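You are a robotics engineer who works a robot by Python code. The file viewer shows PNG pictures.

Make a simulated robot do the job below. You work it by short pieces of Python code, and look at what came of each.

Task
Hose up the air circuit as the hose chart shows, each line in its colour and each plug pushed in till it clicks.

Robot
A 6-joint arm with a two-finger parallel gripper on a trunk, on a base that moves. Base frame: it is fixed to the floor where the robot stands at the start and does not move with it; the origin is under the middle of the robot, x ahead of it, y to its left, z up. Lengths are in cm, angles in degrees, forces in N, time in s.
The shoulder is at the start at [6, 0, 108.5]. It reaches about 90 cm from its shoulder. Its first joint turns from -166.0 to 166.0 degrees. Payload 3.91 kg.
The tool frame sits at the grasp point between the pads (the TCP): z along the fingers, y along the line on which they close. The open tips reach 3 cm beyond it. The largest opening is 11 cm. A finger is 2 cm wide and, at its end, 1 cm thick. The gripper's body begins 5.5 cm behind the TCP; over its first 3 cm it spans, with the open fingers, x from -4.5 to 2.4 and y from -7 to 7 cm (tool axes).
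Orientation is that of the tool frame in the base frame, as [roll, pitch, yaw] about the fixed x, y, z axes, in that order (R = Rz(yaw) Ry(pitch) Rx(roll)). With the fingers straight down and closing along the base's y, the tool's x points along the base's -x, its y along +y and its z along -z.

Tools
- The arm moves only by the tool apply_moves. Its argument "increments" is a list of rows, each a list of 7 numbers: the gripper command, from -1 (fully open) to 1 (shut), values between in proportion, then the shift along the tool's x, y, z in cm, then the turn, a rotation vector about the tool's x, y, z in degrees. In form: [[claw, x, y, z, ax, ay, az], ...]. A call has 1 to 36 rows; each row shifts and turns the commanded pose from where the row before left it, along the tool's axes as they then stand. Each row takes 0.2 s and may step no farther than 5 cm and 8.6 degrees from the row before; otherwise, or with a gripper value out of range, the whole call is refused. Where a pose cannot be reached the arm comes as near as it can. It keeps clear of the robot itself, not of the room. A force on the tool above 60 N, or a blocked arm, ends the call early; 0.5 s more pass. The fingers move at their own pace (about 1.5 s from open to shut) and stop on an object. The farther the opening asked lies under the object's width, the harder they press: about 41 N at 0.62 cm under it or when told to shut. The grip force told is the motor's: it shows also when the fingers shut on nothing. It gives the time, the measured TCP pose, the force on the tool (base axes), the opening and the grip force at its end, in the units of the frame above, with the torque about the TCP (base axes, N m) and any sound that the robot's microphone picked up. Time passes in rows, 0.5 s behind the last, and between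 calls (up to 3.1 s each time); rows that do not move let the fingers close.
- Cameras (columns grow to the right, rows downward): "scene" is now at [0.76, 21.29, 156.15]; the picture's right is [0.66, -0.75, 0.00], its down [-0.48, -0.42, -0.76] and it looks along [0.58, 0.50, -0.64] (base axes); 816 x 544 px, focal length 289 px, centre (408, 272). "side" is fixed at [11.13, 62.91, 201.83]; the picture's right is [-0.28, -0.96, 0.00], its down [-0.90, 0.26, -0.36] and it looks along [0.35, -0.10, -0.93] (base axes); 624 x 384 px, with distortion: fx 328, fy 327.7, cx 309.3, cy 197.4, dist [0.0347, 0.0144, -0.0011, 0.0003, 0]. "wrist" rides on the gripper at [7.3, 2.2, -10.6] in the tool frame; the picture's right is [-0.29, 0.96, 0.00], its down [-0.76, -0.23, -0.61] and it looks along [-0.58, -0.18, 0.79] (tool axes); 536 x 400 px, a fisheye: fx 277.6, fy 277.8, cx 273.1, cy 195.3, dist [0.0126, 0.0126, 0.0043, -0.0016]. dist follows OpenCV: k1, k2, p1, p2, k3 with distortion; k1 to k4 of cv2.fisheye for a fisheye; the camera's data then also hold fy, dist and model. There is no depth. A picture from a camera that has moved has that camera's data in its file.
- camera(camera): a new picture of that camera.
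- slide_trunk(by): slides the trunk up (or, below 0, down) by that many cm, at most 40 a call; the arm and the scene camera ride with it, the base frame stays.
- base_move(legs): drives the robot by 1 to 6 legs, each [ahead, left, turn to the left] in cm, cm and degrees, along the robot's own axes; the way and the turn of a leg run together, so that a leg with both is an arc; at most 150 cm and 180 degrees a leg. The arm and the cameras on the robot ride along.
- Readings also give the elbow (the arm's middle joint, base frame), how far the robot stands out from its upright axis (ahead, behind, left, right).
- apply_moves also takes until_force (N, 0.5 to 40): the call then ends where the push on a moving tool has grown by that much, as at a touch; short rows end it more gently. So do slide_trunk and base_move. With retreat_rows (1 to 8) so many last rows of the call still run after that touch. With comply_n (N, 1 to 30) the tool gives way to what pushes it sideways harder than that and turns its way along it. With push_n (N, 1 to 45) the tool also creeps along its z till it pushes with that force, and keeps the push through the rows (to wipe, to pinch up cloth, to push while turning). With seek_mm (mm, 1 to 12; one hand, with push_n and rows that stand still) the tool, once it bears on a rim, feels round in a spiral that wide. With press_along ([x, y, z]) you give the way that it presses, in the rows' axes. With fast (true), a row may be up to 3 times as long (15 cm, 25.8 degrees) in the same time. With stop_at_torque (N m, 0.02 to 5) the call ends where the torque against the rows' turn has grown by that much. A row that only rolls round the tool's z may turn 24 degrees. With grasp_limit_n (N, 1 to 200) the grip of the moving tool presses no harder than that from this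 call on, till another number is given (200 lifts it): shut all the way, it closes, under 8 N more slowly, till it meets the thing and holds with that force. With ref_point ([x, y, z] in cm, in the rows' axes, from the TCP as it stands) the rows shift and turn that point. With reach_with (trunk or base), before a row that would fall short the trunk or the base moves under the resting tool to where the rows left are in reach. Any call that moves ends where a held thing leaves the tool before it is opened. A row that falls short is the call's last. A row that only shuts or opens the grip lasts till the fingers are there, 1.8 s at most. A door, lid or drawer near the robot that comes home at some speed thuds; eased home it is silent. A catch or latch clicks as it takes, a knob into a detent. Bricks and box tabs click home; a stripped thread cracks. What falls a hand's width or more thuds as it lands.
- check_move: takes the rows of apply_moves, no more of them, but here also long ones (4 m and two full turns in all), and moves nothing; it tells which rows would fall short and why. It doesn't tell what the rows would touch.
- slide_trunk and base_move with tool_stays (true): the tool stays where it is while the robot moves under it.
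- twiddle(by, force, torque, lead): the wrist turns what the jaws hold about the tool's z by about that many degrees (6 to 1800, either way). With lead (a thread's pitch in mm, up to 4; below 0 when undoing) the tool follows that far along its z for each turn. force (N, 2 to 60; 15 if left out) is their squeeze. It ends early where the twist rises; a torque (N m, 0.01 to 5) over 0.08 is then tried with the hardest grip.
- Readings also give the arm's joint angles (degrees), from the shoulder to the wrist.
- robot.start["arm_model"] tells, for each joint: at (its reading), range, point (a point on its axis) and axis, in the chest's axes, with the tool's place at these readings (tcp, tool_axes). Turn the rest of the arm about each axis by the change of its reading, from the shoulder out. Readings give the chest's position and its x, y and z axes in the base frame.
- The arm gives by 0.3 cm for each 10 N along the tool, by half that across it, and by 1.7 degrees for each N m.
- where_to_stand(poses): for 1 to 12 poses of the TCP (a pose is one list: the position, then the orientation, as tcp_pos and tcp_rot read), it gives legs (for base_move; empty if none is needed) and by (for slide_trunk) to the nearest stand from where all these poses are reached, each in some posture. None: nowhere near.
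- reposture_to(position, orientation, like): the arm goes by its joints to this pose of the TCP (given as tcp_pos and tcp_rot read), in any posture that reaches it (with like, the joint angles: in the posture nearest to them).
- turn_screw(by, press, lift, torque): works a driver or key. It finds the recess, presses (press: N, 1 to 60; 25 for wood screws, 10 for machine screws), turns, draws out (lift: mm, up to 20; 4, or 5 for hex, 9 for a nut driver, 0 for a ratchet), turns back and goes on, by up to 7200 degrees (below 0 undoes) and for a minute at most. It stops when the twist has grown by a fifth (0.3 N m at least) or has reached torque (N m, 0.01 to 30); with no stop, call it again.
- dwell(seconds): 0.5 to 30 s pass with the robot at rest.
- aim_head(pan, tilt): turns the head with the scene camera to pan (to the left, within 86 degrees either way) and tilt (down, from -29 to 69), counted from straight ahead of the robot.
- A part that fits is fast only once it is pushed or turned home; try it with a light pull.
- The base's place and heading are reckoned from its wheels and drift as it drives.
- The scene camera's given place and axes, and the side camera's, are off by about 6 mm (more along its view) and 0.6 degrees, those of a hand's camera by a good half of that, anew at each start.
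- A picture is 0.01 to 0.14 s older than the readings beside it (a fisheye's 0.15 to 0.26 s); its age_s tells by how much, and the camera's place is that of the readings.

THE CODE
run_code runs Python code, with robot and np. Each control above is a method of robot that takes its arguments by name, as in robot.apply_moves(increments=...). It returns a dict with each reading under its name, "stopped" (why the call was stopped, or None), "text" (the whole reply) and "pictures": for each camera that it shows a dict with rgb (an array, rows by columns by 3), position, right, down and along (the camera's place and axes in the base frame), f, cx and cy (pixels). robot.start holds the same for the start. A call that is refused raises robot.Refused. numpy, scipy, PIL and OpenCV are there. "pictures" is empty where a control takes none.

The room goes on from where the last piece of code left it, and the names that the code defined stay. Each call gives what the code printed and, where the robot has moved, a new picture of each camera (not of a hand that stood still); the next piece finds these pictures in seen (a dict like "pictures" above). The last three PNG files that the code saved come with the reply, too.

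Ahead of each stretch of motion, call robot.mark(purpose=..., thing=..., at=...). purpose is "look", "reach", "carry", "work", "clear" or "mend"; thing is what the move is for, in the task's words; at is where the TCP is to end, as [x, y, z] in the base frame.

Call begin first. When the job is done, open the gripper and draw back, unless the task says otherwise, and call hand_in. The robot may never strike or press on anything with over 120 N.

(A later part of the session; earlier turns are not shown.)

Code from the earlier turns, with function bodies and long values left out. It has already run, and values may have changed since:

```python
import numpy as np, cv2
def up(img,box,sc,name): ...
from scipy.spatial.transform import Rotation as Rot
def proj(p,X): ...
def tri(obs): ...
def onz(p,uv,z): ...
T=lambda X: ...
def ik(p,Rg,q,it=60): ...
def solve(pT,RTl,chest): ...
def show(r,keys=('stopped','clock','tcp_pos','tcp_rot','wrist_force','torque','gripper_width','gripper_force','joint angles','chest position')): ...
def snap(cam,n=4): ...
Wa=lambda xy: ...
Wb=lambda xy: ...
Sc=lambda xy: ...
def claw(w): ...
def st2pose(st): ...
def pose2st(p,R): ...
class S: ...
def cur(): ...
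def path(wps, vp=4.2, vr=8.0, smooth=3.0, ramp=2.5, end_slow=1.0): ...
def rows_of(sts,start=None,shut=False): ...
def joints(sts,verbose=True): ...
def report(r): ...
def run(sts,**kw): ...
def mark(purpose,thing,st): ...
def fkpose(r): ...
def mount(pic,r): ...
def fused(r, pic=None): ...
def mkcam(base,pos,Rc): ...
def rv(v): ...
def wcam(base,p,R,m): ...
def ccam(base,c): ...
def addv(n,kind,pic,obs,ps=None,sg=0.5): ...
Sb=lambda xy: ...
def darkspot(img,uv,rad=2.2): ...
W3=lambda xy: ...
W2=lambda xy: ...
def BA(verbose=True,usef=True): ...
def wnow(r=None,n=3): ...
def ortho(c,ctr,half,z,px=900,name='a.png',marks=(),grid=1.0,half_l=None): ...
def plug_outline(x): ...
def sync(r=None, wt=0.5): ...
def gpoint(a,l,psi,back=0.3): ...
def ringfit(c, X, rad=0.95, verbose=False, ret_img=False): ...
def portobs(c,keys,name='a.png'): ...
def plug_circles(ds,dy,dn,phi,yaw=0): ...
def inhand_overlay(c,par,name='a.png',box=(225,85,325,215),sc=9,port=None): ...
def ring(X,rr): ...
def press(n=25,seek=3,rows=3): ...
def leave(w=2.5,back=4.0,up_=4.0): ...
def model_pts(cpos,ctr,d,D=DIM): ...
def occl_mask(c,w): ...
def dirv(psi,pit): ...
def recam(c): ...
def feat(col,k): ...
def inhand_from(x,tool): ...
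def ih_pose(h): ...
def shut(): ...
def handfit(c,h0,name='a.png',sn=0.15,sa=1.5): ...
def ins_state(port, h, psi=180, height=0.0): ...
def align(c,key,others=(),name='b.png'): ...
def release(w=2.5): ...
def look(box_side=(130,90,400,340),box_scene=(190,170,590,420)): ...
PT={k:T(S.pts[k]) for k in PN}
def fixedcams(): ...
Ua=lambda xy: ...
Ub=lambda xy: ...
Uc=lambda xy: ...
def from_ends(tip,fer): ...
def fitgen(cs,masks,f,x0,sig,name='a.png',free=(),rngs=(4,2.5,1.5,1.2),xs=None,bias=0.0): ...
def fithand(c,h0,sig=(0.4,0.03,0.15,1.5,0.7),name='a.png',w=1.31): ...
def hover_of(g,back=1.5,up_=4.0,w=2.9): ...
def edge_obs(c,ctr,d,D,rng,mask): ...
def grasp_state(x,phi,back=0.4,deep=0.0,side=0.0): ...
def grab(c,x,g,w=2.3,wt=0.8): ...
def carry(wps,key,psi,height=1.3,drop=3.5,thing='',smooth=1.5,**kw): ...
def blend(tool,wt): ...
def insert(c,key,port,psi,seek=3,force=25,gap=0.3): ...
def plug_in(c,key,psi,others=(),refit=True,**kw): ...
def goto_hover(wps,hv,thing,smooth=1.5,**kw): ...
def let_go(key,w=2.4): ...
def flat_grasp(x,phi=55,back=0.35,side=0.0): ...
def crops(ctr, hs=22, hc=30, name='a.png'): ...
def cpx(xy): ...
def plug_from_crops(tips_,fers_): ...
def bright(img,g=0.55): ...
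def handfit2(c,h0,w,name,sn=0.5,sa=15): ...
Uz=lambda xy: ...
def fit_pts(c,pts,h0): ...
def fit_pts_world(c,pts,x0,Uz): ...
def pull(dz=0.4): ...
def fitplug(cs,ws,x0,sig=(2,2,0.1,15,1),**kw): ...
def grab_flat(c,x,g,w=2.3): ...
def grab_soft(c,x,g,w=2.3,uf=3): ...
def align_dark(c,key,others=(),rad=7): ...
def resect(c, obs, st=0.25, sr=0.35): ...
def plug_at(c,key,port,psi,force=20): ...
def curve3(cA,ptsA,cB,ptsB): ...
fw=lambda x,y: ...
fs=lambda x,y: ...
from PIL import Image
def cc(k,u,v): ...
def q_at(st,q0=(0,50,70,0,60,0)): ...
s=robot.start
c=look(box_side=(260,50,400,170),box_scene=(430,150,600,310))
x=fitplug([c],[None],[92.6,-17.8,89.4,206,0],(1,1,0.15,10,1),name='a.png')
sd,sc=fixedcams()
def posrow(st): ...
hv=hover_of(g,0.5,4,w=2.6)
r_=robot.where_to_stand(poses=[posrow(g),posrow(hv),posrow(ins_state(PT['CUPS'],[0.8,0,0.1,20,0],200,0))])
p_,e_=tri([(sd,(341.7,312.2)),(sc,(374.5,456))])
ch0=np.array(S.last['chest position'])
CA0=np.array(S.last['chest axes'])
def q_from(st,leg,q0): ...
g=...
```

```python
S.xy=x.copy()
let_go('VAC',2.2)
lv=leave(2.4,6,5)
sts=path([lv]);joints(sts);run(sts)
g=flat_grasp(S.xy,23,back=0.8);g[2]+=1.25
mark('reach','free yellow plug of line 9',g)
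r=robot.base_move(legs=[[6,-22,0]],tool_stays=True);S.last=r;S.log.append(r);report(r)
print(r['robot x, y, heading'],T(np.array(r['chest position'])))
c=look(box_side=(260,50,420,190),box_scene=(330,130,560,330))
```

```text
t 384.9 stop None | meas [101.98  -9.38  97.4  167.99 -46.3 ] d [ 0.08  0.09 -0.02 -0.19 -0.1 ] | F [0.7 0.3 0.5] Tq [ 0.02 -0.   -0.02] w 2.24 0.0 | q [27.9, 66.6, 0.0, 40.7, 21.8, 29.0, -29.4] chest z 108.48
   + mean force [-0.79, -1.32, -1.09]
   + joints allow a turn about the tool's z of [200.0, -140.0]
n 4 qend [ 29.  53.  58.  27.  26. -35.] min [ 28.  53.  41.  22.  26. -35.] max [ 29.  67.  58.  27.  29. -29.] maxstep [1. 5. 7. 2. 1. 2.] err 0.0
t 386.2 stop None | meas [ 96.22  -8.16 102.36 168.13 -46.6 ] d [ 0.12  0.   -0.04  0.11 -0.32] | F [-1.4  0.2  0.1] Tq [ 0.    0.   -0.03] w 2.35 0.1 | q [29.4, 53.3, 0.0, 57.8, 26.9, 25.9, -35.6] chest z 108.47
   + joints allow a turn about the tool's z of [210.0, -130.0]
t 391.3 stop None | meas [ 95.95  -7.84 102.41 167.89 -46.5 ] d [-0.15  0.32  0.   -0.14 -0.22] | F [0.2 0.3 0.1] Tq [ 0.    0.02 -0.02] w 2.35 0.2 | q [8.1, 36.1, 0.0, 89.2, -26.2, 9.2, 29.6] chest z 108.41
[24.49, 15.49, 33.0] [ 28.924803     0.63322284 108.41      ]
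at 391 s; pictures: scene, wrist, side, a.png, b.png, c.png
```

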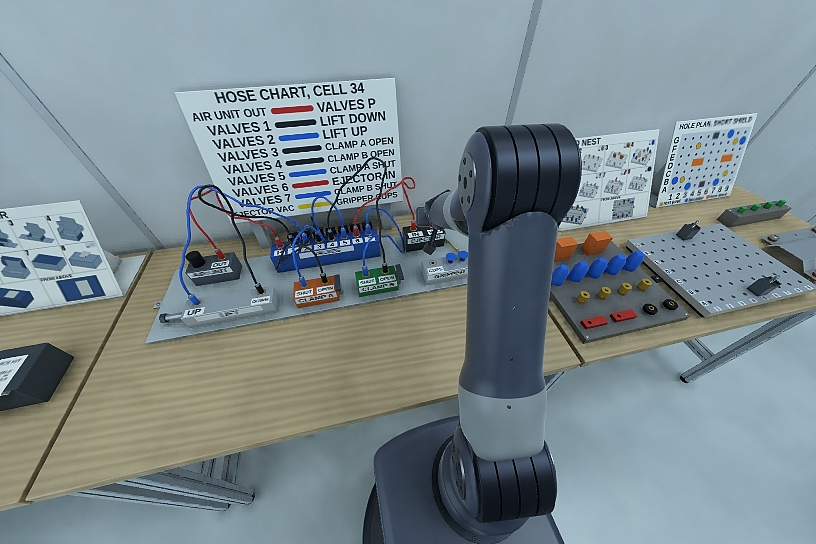

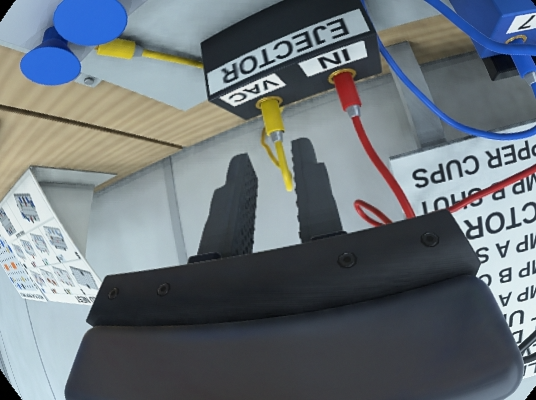

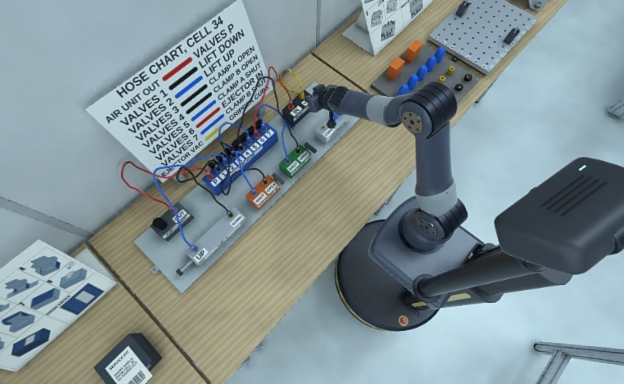

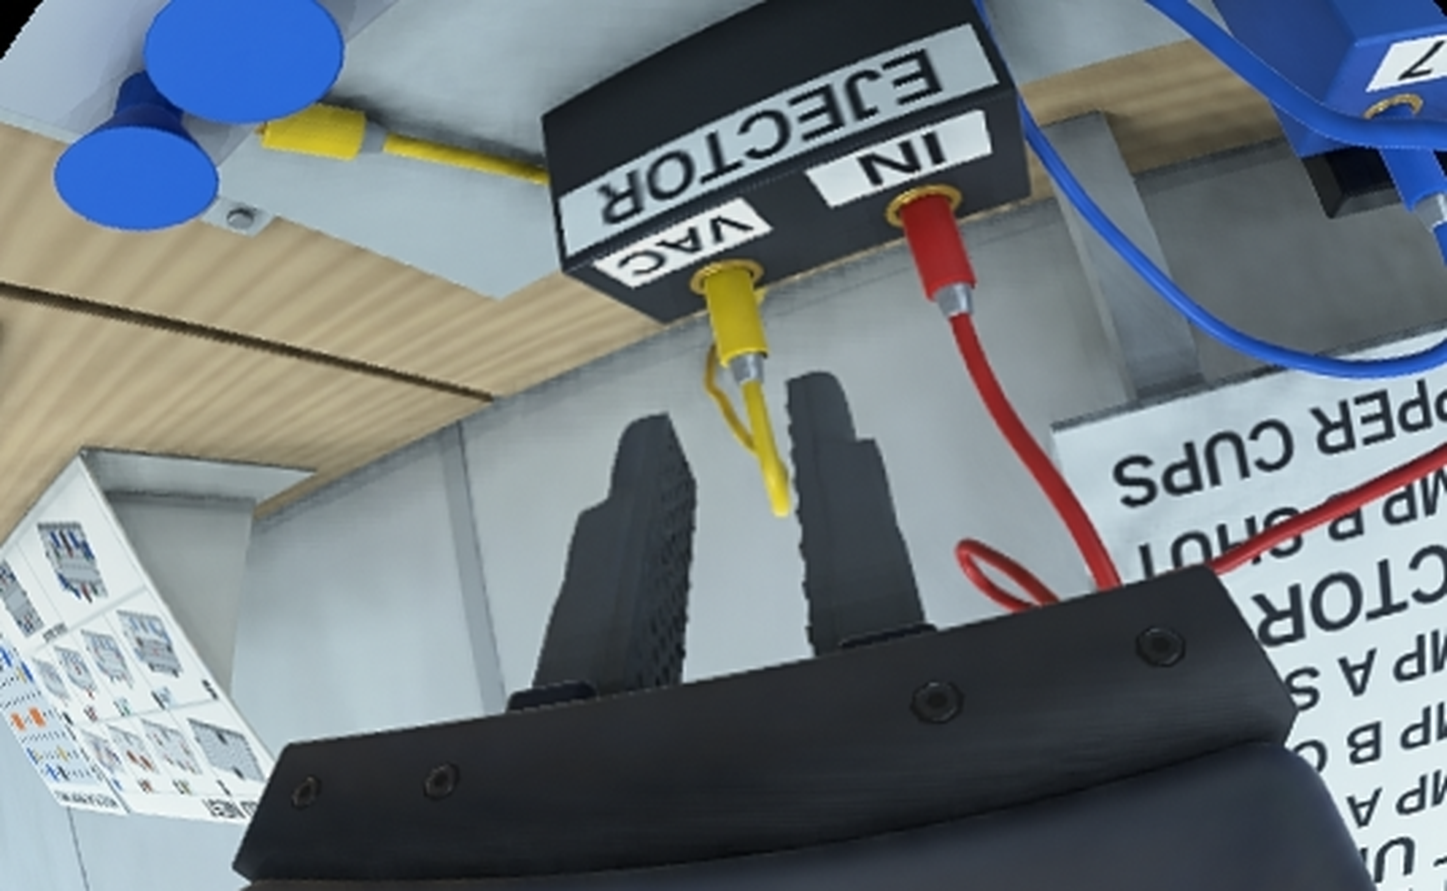

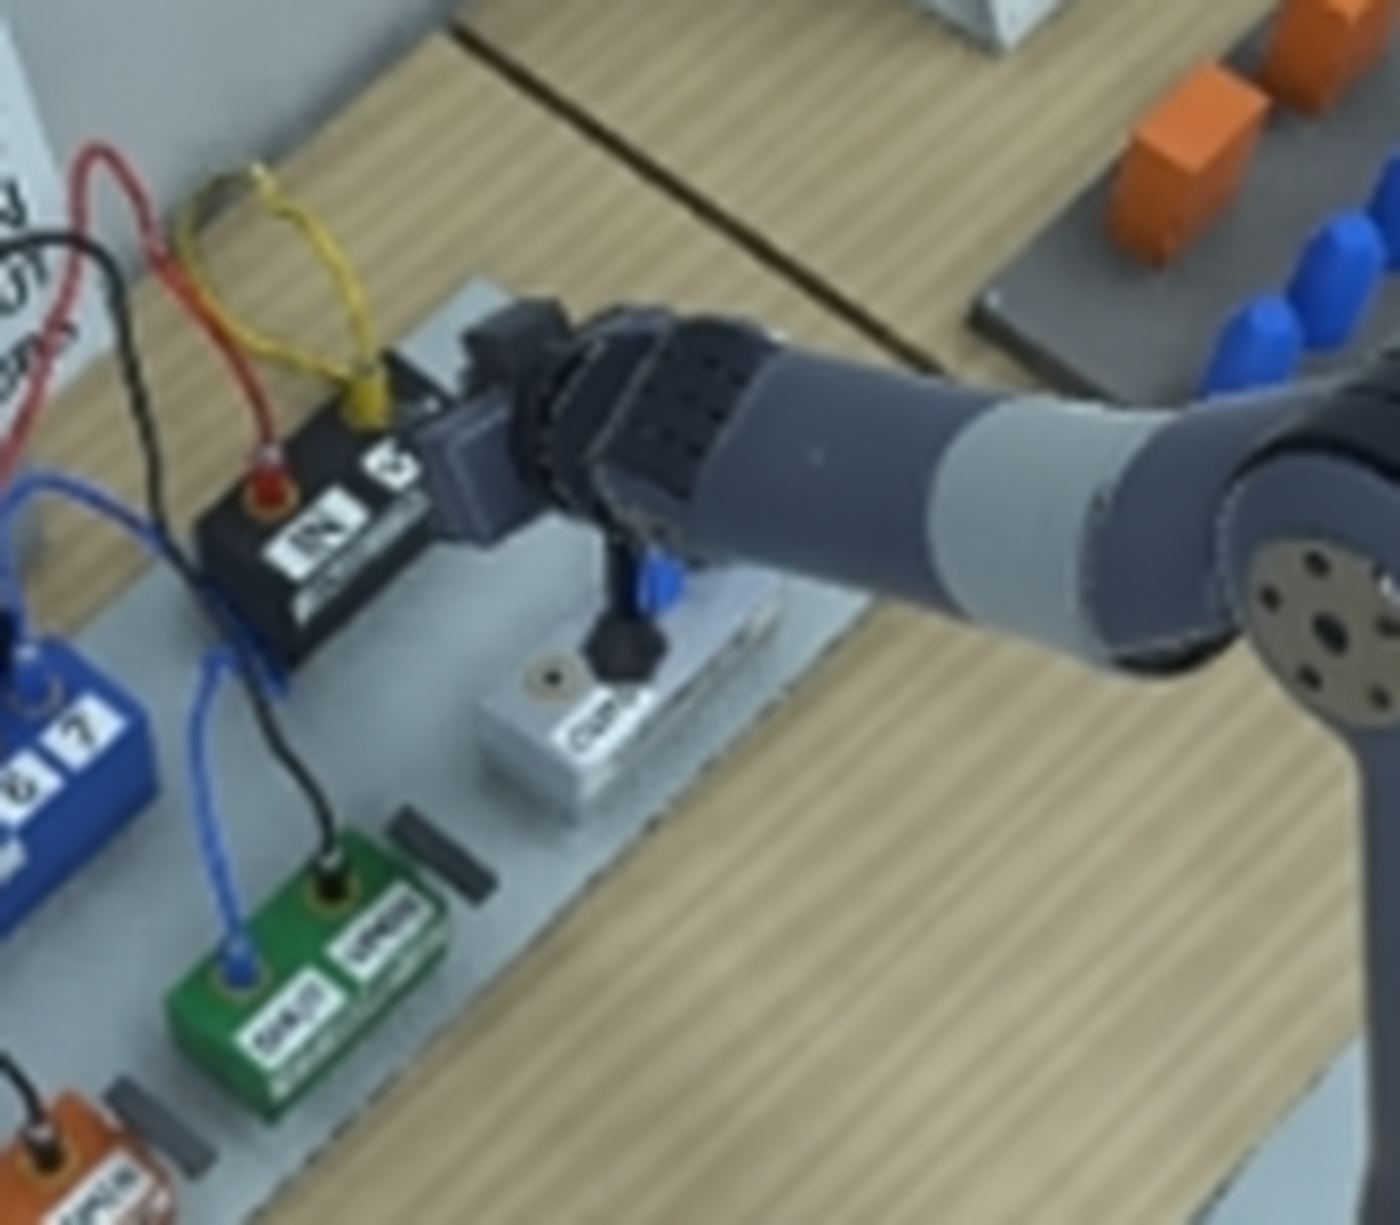

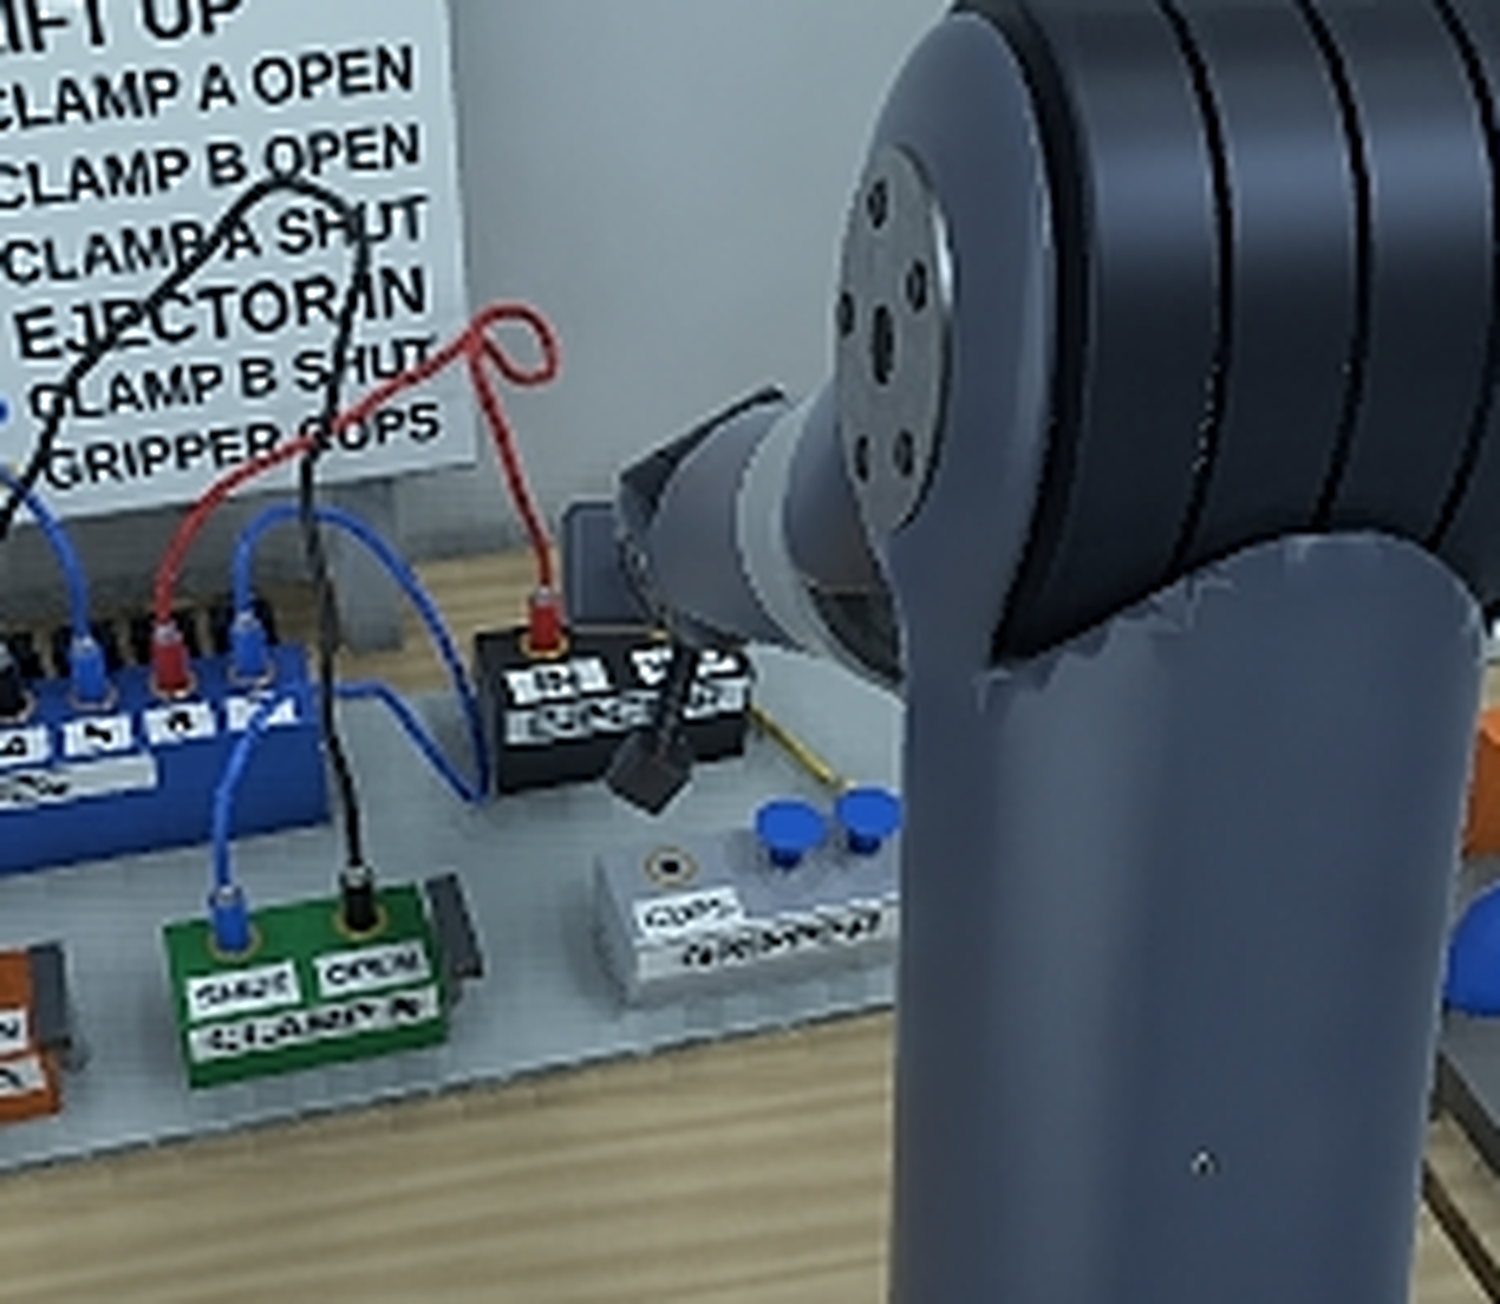

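```python
c=wnow()
ims=[];org={}
for k in ['VAC','IN','7']:
    m=proj(c,S.pts[k][None])[0];print(k,m.round(1));m=m.round().astype(int);m[0]=min(m[0],515);org[k]=m-20
    ims.append(np.array(Image.fromarray(c['rgb']).crop((m[0]-20,m[1]-20,m[0]+20,m[1]+20)).resize((480,480),Image.LANCZOS)))
Image.fromarray(np.hstack(ims)).save('a.png');print(org)
x=fitplug([c],[None],S.xy,(1,1,0.05,10,1),name='b.png');print(x)
```

```text
VAC [268.  100.9]
IN [340.7  74.3]
7 [512.1  40.6]
{'VAC': array([248,  81]), 'IN': array([321,  54]), '7': array([492,  21])}
fit [ 92.398 -17.056  90.088 217.629   0.339   0.   ] +- [0.043 0.052 0.049 1.474 0.994 0.001] pts [37]
[ 92.39831039 -17.0556219   90.08799501 217.62936345   0.33892676]
at 391 s; pictures: a.png, b.png
```

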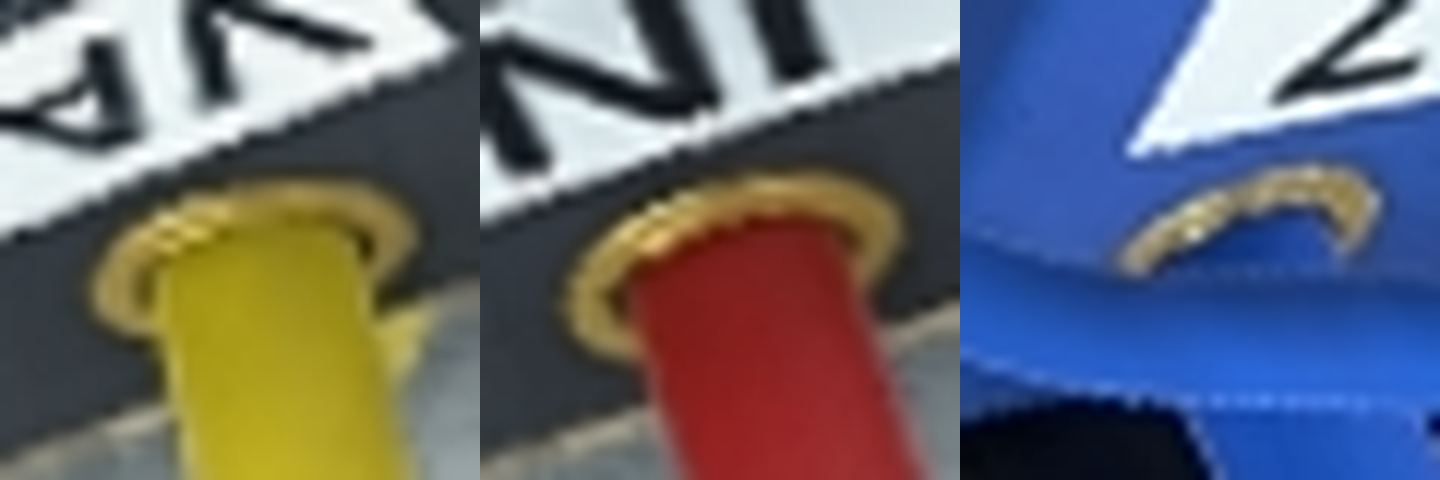

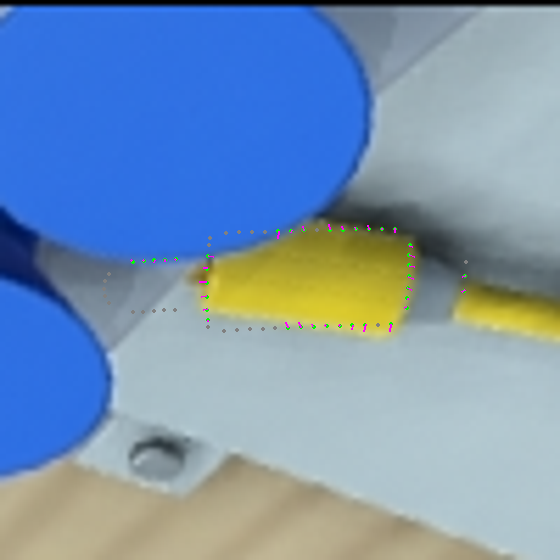

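```python
blend(c['tool'],0.9)
g=flat_grasp(S.xy,23,back=0.8);g[2]+=1.25
hv=hover_of(g,0.3,4,w=2.6)
wps=[(94.5,-11,103,174,-22,2.4),(93.3,-15.8,99,194,12,2.6)]
sts=path(wps+[hv],smooth=1.5);Q=joints(sts)
if np.abs(np.diff(Q,axis=0)).max()<25 and Q[:,4].max()<110:
    r=goto_hover(wps,hv,'free yellow plug of line 9')
    c=look(box_side=(260,40,420,180),box_scene=(330,130,560,330))
```

```text
n 12 qend [ 14.  75.  19. -13. 105. -35.] min [  8.  36.  19. -26.   9. -35.] max [ 16.  75.  89.   3. 105.  30.] maxstep [ 2.  6.  8. 13. 12. 13.] err 0.01
n 12 qend [ 14.  75.  19. -13. 105. -35.] min [  8.  36.  19. -26.   9. -35.] max [ 16.  75.  89.   3. 105.  30.] maxstep [ 2.  6.  8. 13. 12. 13.] err 0.01
t 394.6 stop None | meas [ 93.34 -16.47  93.88 201.73  23.1 ] d [ 0.02  0.03 -0.03 -0.05  0.1 ] | F [ 0.7 -0.4 -0.3] Tq [0.01 0.01 0.02] w 2.52 0.0 | q [13.5, 75.0, 0.0, 19.2, -13.1, 104.8, -34.9] chest z 108.36
   + joints allow a turn about the tool's z of [200.0, -130.0]
at 395 s; pictures: scene, wrist, side, a.png, b.png, c.png
```

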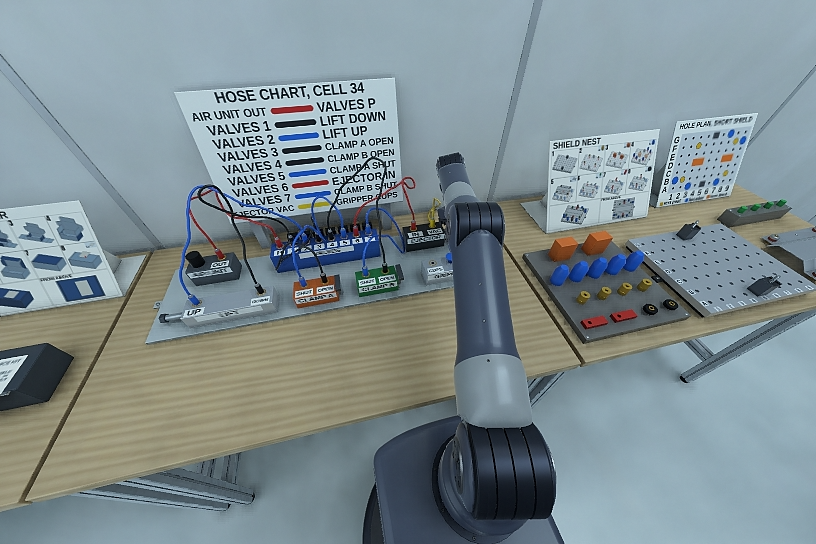

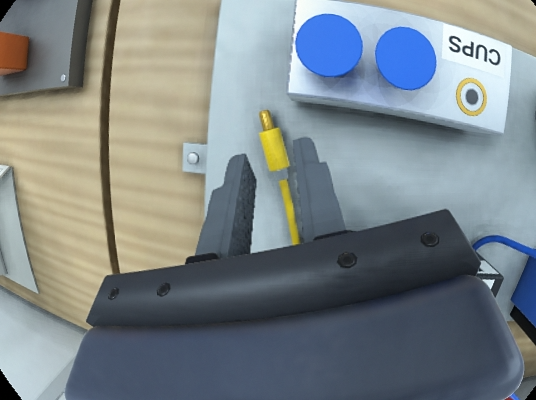

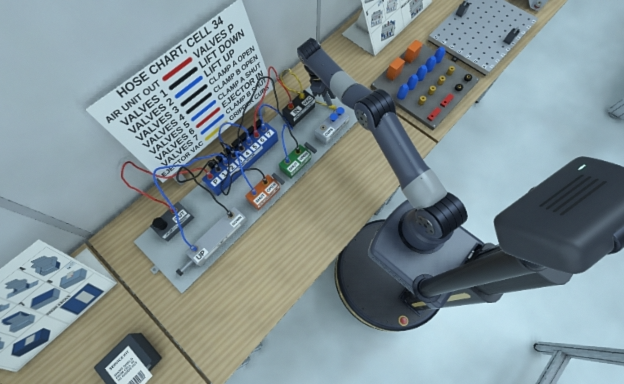

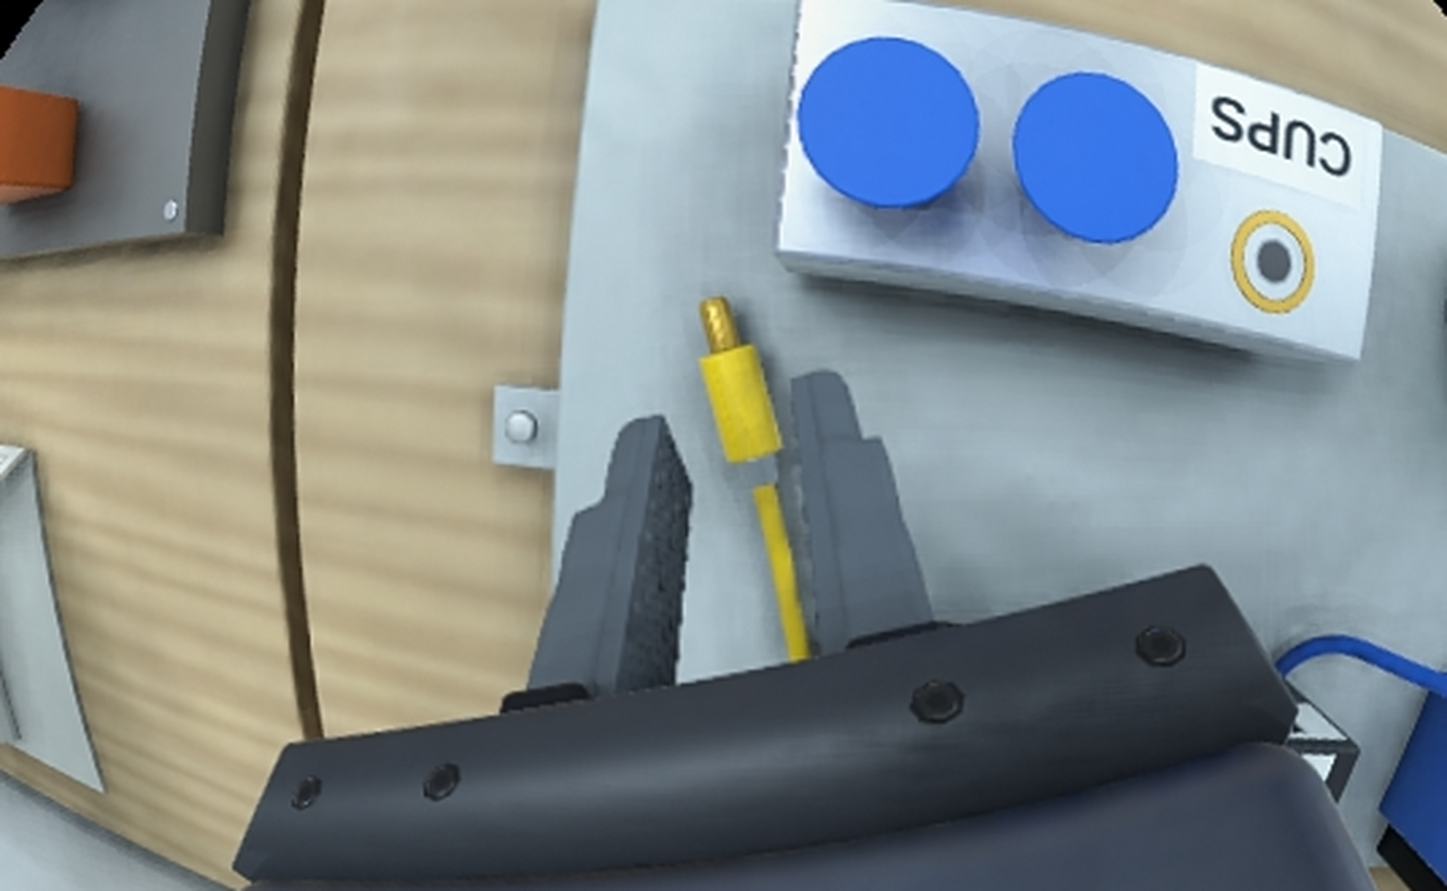

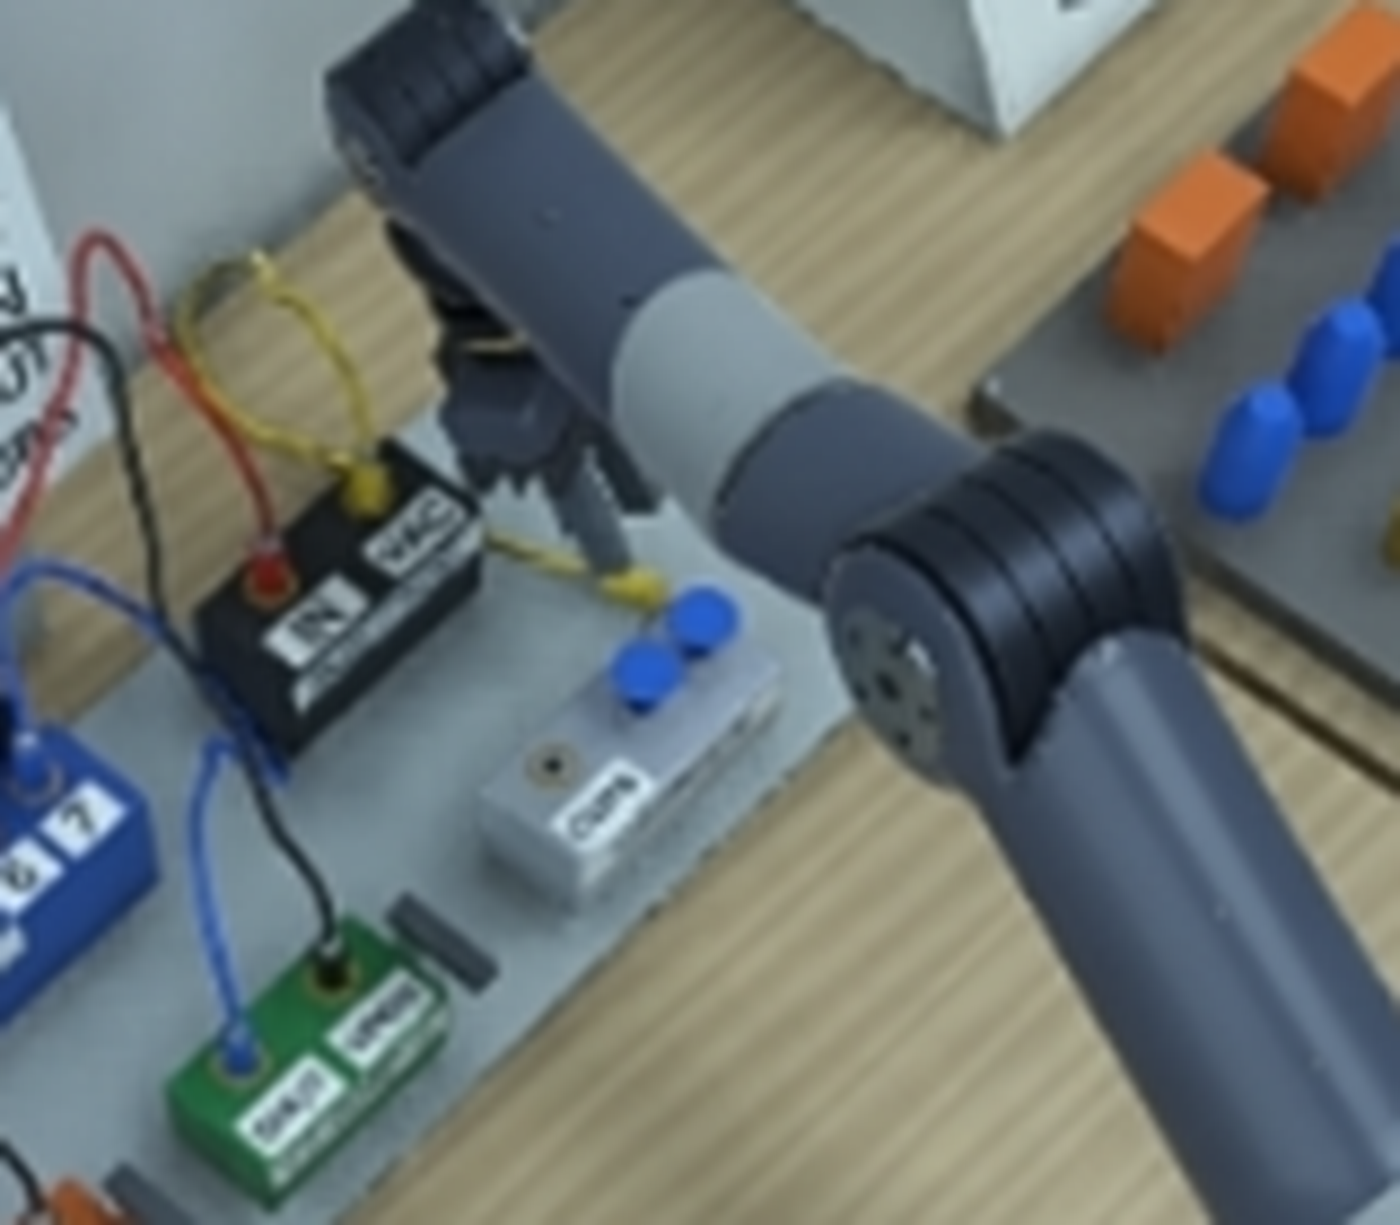

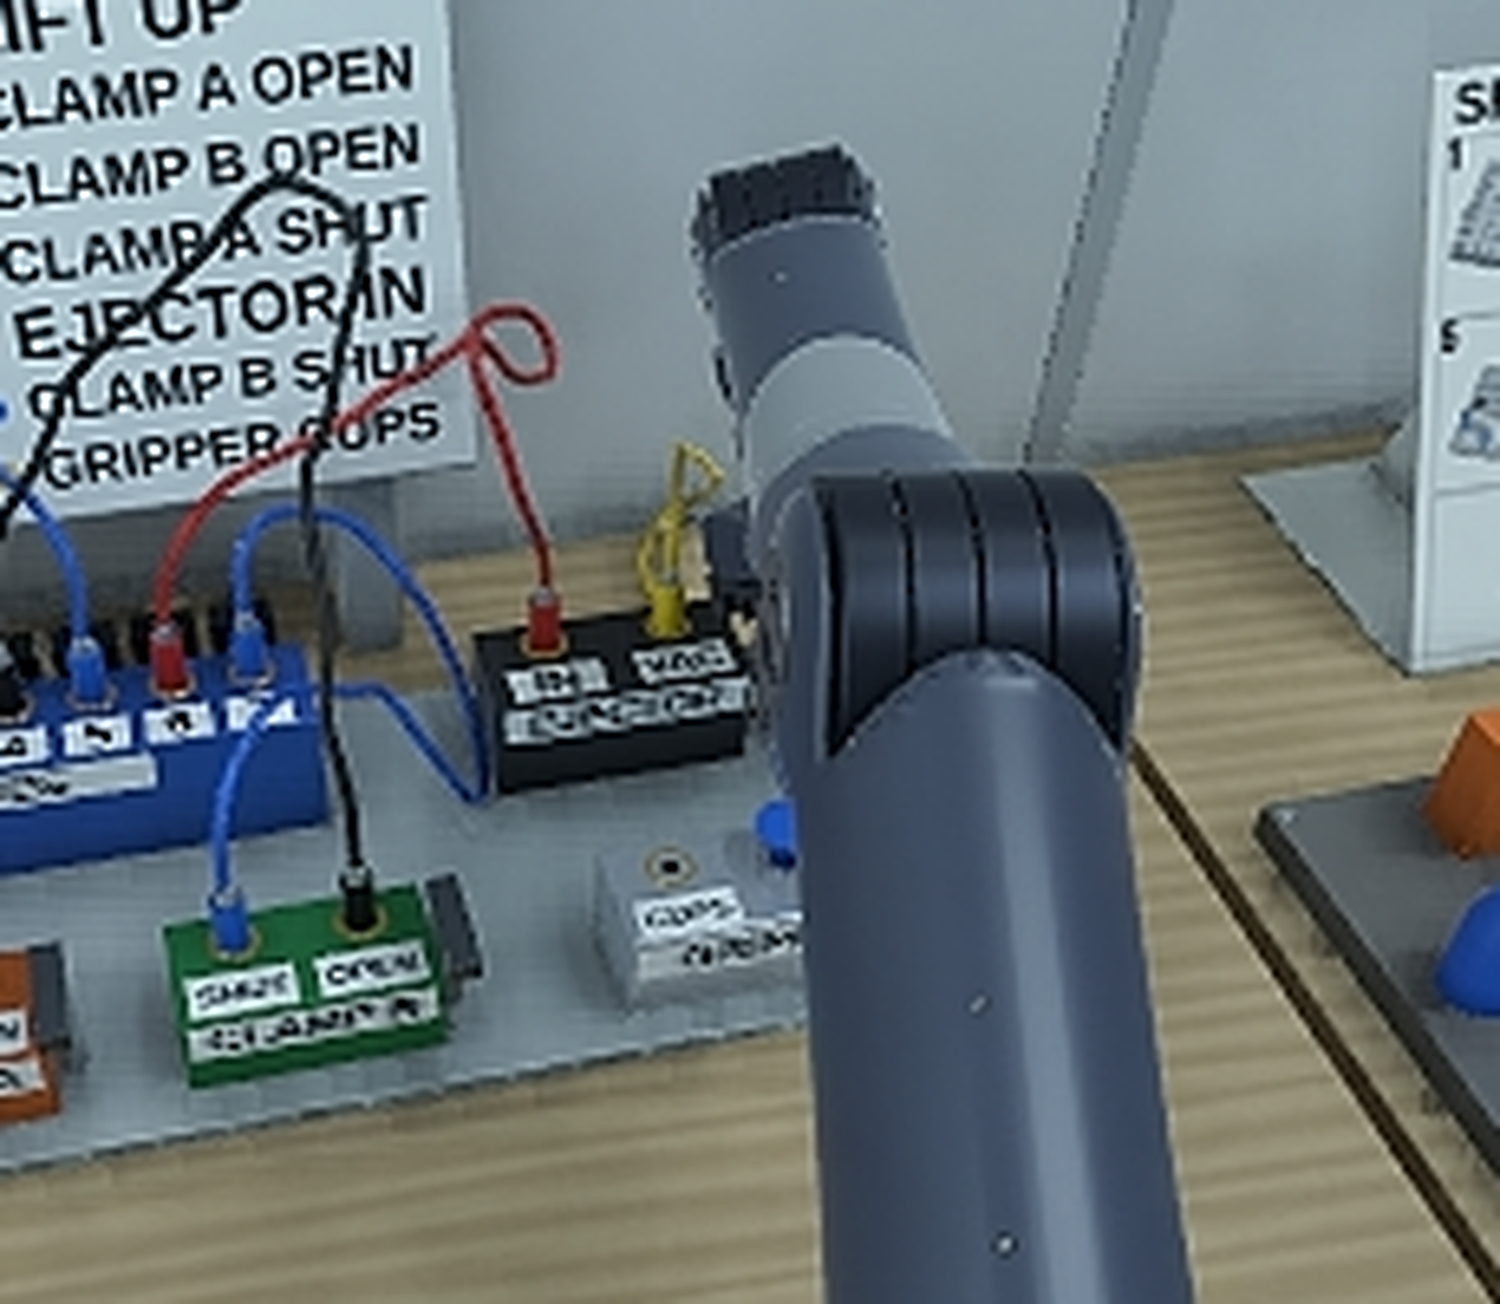

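```python
c=wnow();S.cA=c
x=fitplug([c],[2.55],S.xy,(1,1,0.15,10,1),name='a.png');print(x)
uvA=darkspot(c['rgb'],(471.5,96.5),9);print(uvA,proj(c,S.pts['CUPS'][None]),T(onz(c,uvA,93.64)).round(2))
S.uvA=uvA
for nm,uv in dict(c1=(405.5,58),c1l=(436,62),c2=(328.5,45)).items():print(nm,[T(onz(c,uv,z)).round(1) for z in (95.5,96,96.5)])
for nm,uv in dict(BR=(288,93),BL=(503,133),FL=(511.5,45.5)).items():print(nm,T(onz(c,uv,93.6)).round(1))
print('plate edge',[T(onz(c,(206,150),z)).round(1) for z in (88.7,89.3)])
sd=dict(fixedcams()[0]);print('cup1',tri([(c,(405.5,58)),(sd,(260+645/8.75-.5,40+672/8.75-.5))]),T(tri([(c,(405.5,58)),(sd,(260+645/8.75-.5,40+672/8.75-.5))])[0]))
```

```text
fit [ 92.488 -17.131  90.262 201.379  -0.096   0.   ] +- [0.018 0.012 0.091 0.34  0.938 0.001] pts [57]
[ 92.48756355 -17.13087081  90.26160581 201.37948839  -0.09623057]
[471.46193468  96.56497338] [[475.90563881  92.70371635]] [87.16 -5.5  93.64]
c1 [array([ 86.5, -10.7,  95.5]), array([ 86.6, -10.8,  96. ]), array([ 86.7, -11. ,  96.5])]
c1l [array([86.3, -9. , 95.5]), array([86.4, -9.2, 96. ]), array([86.6, -9.4, 96.5])]
c2 [array([ 86.5, -14.5,  95.5]), array([ 86.6, -14.5,  96. ]), array([ 86.8, -14.6,  96.5])]
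BR [ 89.  -16.3  93.6]
BL [88.8 -2.6 93.6]
FL [83.  -2.7 93.6]
plate edge [array([ 93.4, -22.5,  88.7]), array([ 93.3, -22.3,  89.3])]
cup1 (array([79.32168762, 36.02752665, 95.54196693]), [0.007931673157280288, 0.007931673157270424]) [ 86.46294045 -10.68048369  95.54196693]
at 395 s; pictures: a.png
```

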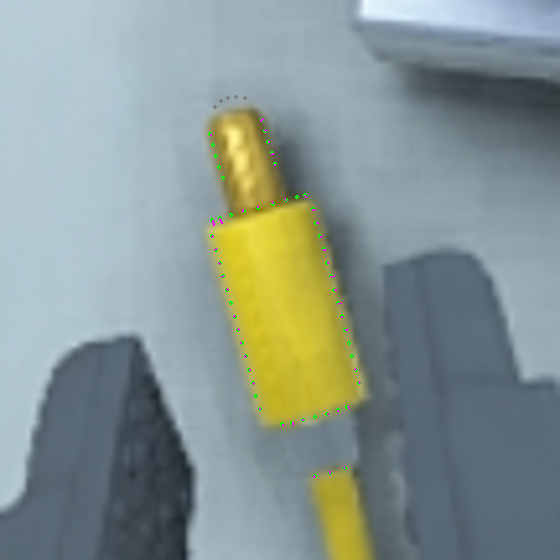

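```python
x=fitplug([c],[2.55],[92.49,-17.13,90.1,201.4,0],(1,1,0.04,10,1),name=None);print(x)
g=flat_grasp(x,23,back=0.7);g[2]+=1.3;print(g)
mark('reach','free yellow plug of line 9',g)
r=grab_flat(c,x,g,w=2.3)
```

```text
fit [ 92.509 -17.144  90.13  201.389  -0.197   0.   ] +- [0.013 0.009 0.039 0.335 0.929 0.001] pts [57]
[ 92.50905556 -17.14365978  90.12993753 201.38863238  -0.1968028 ]
[93.16084529298682, -16.888375342096843, np.float64(89.9610814345464), 201.38863238305998, 23]
t 395.7 stop None | meas [ 93.32 -17.13  90.43 201.73  23.2 ] d [ 0.16 -0.24  0.01  0.34  0.2 ] | F [ 0.2 -0.7 -0.7] Tq [ 0.04 -0.03 -0.01] w 2.34 0.0 | q [14.1, 77.7, 0.0, 19.6, -13.1, 101.8, -34.7] chest z 108.36
   + joints allow a turn about the tool's z of [200.0, -130.0]
t 397.6 stop stopped in row 6: the force on the tool changed by as much as was asked; the commanded pose now lies on the row's line, as far along as the tool got | meas [ 93.31 -16.89  89.74 201.73  23.2 ] d [ 0.15 -0.    0.27  0.34  0.2 ] | F [-0.4 -0.3 -1. ] Tq [ 0.03 -0.01  0.02] w 2.34 0.1 | q [13.9, 78.3, 0.0, 19.8, -13.0, 101.1, -34.4] chest z 108.36
   + joints allow a turn about the tool's z of [200.0, -130.0]
   + stopped in row 6 the force on the tool changed by as much as was asked; the commanded pose now lies on the row's line, as far along as the tool got
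t 398.2 stop None | meas [ 93.32 -17.06  89.73 201.67  23.3 ] d [ 0.01 -0.17 -0.01 -0.06  0.1 ] | F [-0.1  0.1  1.3] Tq [-0.02  0.03 -0.03] w 1.32 41.0 | q [14.0, 78.3, 0.0, 19.7, -13.1, 101.2, -34.5] chest z 108.37
   + mean force [-0.12, -0.05, 0.61]
   + joints allow a turn about the tool's z of [200.0, -130.0]
h geom [ 0.81  0.    0.4  23.5   0.  ]
at 398 s; pictures: scene, wrist, side
```

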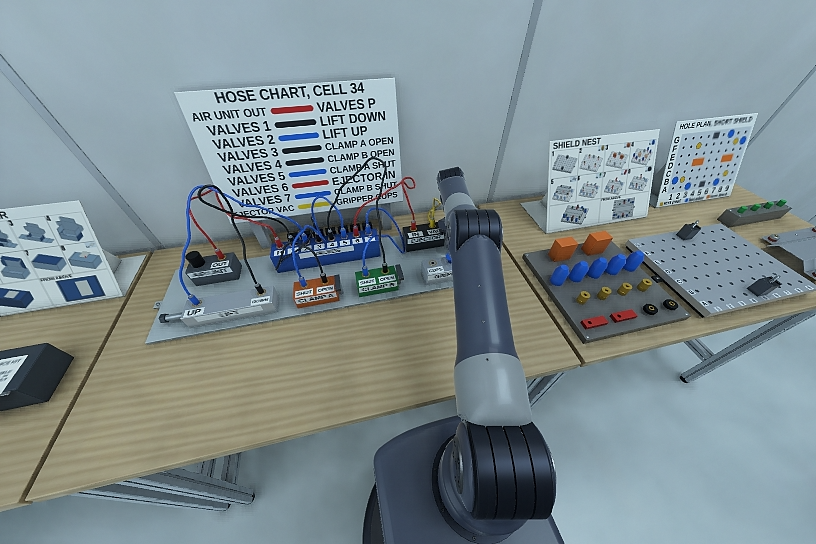

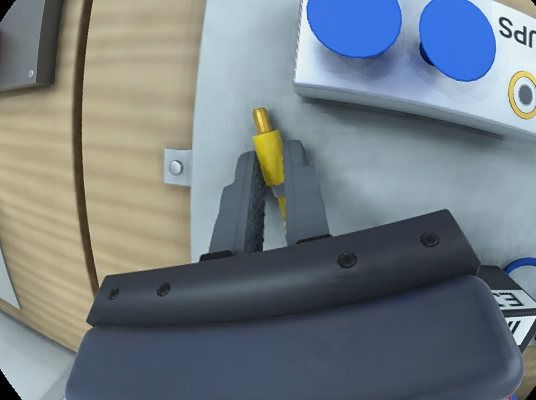

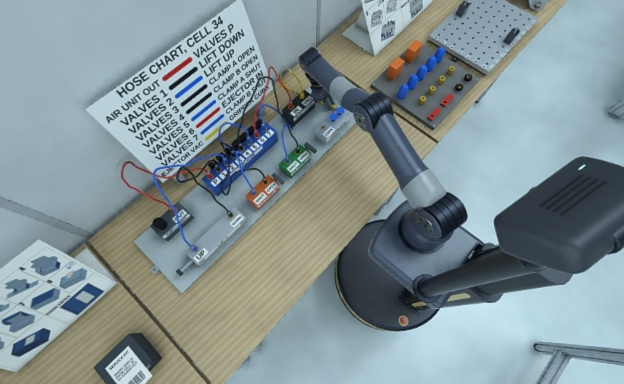

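```python
c=look(box_side=(260,40,420,180),box_scene=(330,130,560,330));S.h=handfit(c,S.h,name='a.png');print(S.h,S.last['gripper_width'])
portC=np.array([87.05,-5.42,93.6])
for psi in (195,202,210):
    hv=ins_state(portC,S.h,psi,1.3);print(np.round(hv,2))
    wps=[(93,-16.8,99,202,18),(90,-11,104,psi,-25)]
    sts=path([list(w)+[0] for w in wps]+[[hv[0],hv[1],hv[2]+3.5,hv[3],hv[4],0],hv+[0],ins_state(portC,S.h,psi,-1.5)+[0]],smooth=1.5);Q=joints(sts)
```

```text
fit [ 0.821 -0.016  0.29  24.372 -0.035  0.077] +- [0.018 0.012 0.067 1.152 0.215 0.081] pts [38]
[ 0.82102307 -0.01580947  0.29003801 24.37245072 -0.035026  ] 1.32
[ 87.33  -5.33  98.61 195.   -65.63]
n 16 qend [  21.   44.  112.  135.   47. -161.] min [  14.   29.   20.  -13.   27. -161.] max [ 21.  78. 112. 135. 102. -34.] maxstep [ 1.  9. 12. 30. 10. 30.] err 0.01
[ 87.31  -5.3   98.61 202.   -65.63]
n 16 qend [  24.   45.  109.  122.   49. -156.] min [  14.   31.   20.  -13.   34. -156.] max [ 24.  78. 109. 122. 102. -34.] maxstep [ 1.  9. 12. 23. 10. 23.] err 0.01
[ 87.29  -5.26  98.61 210.   -65.63]
n 16 qend [  27.   46.  105.  108.   52. -150.] min [  14.   33.   20.  -13.   42. -150.] max [ 27.  78. 105. 108. 102. -34.] maxstep [ 2.  9. 12. 18. 10. 18.] err 0.01
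at 398 s; pictures: b.png, c.png, a.png
```

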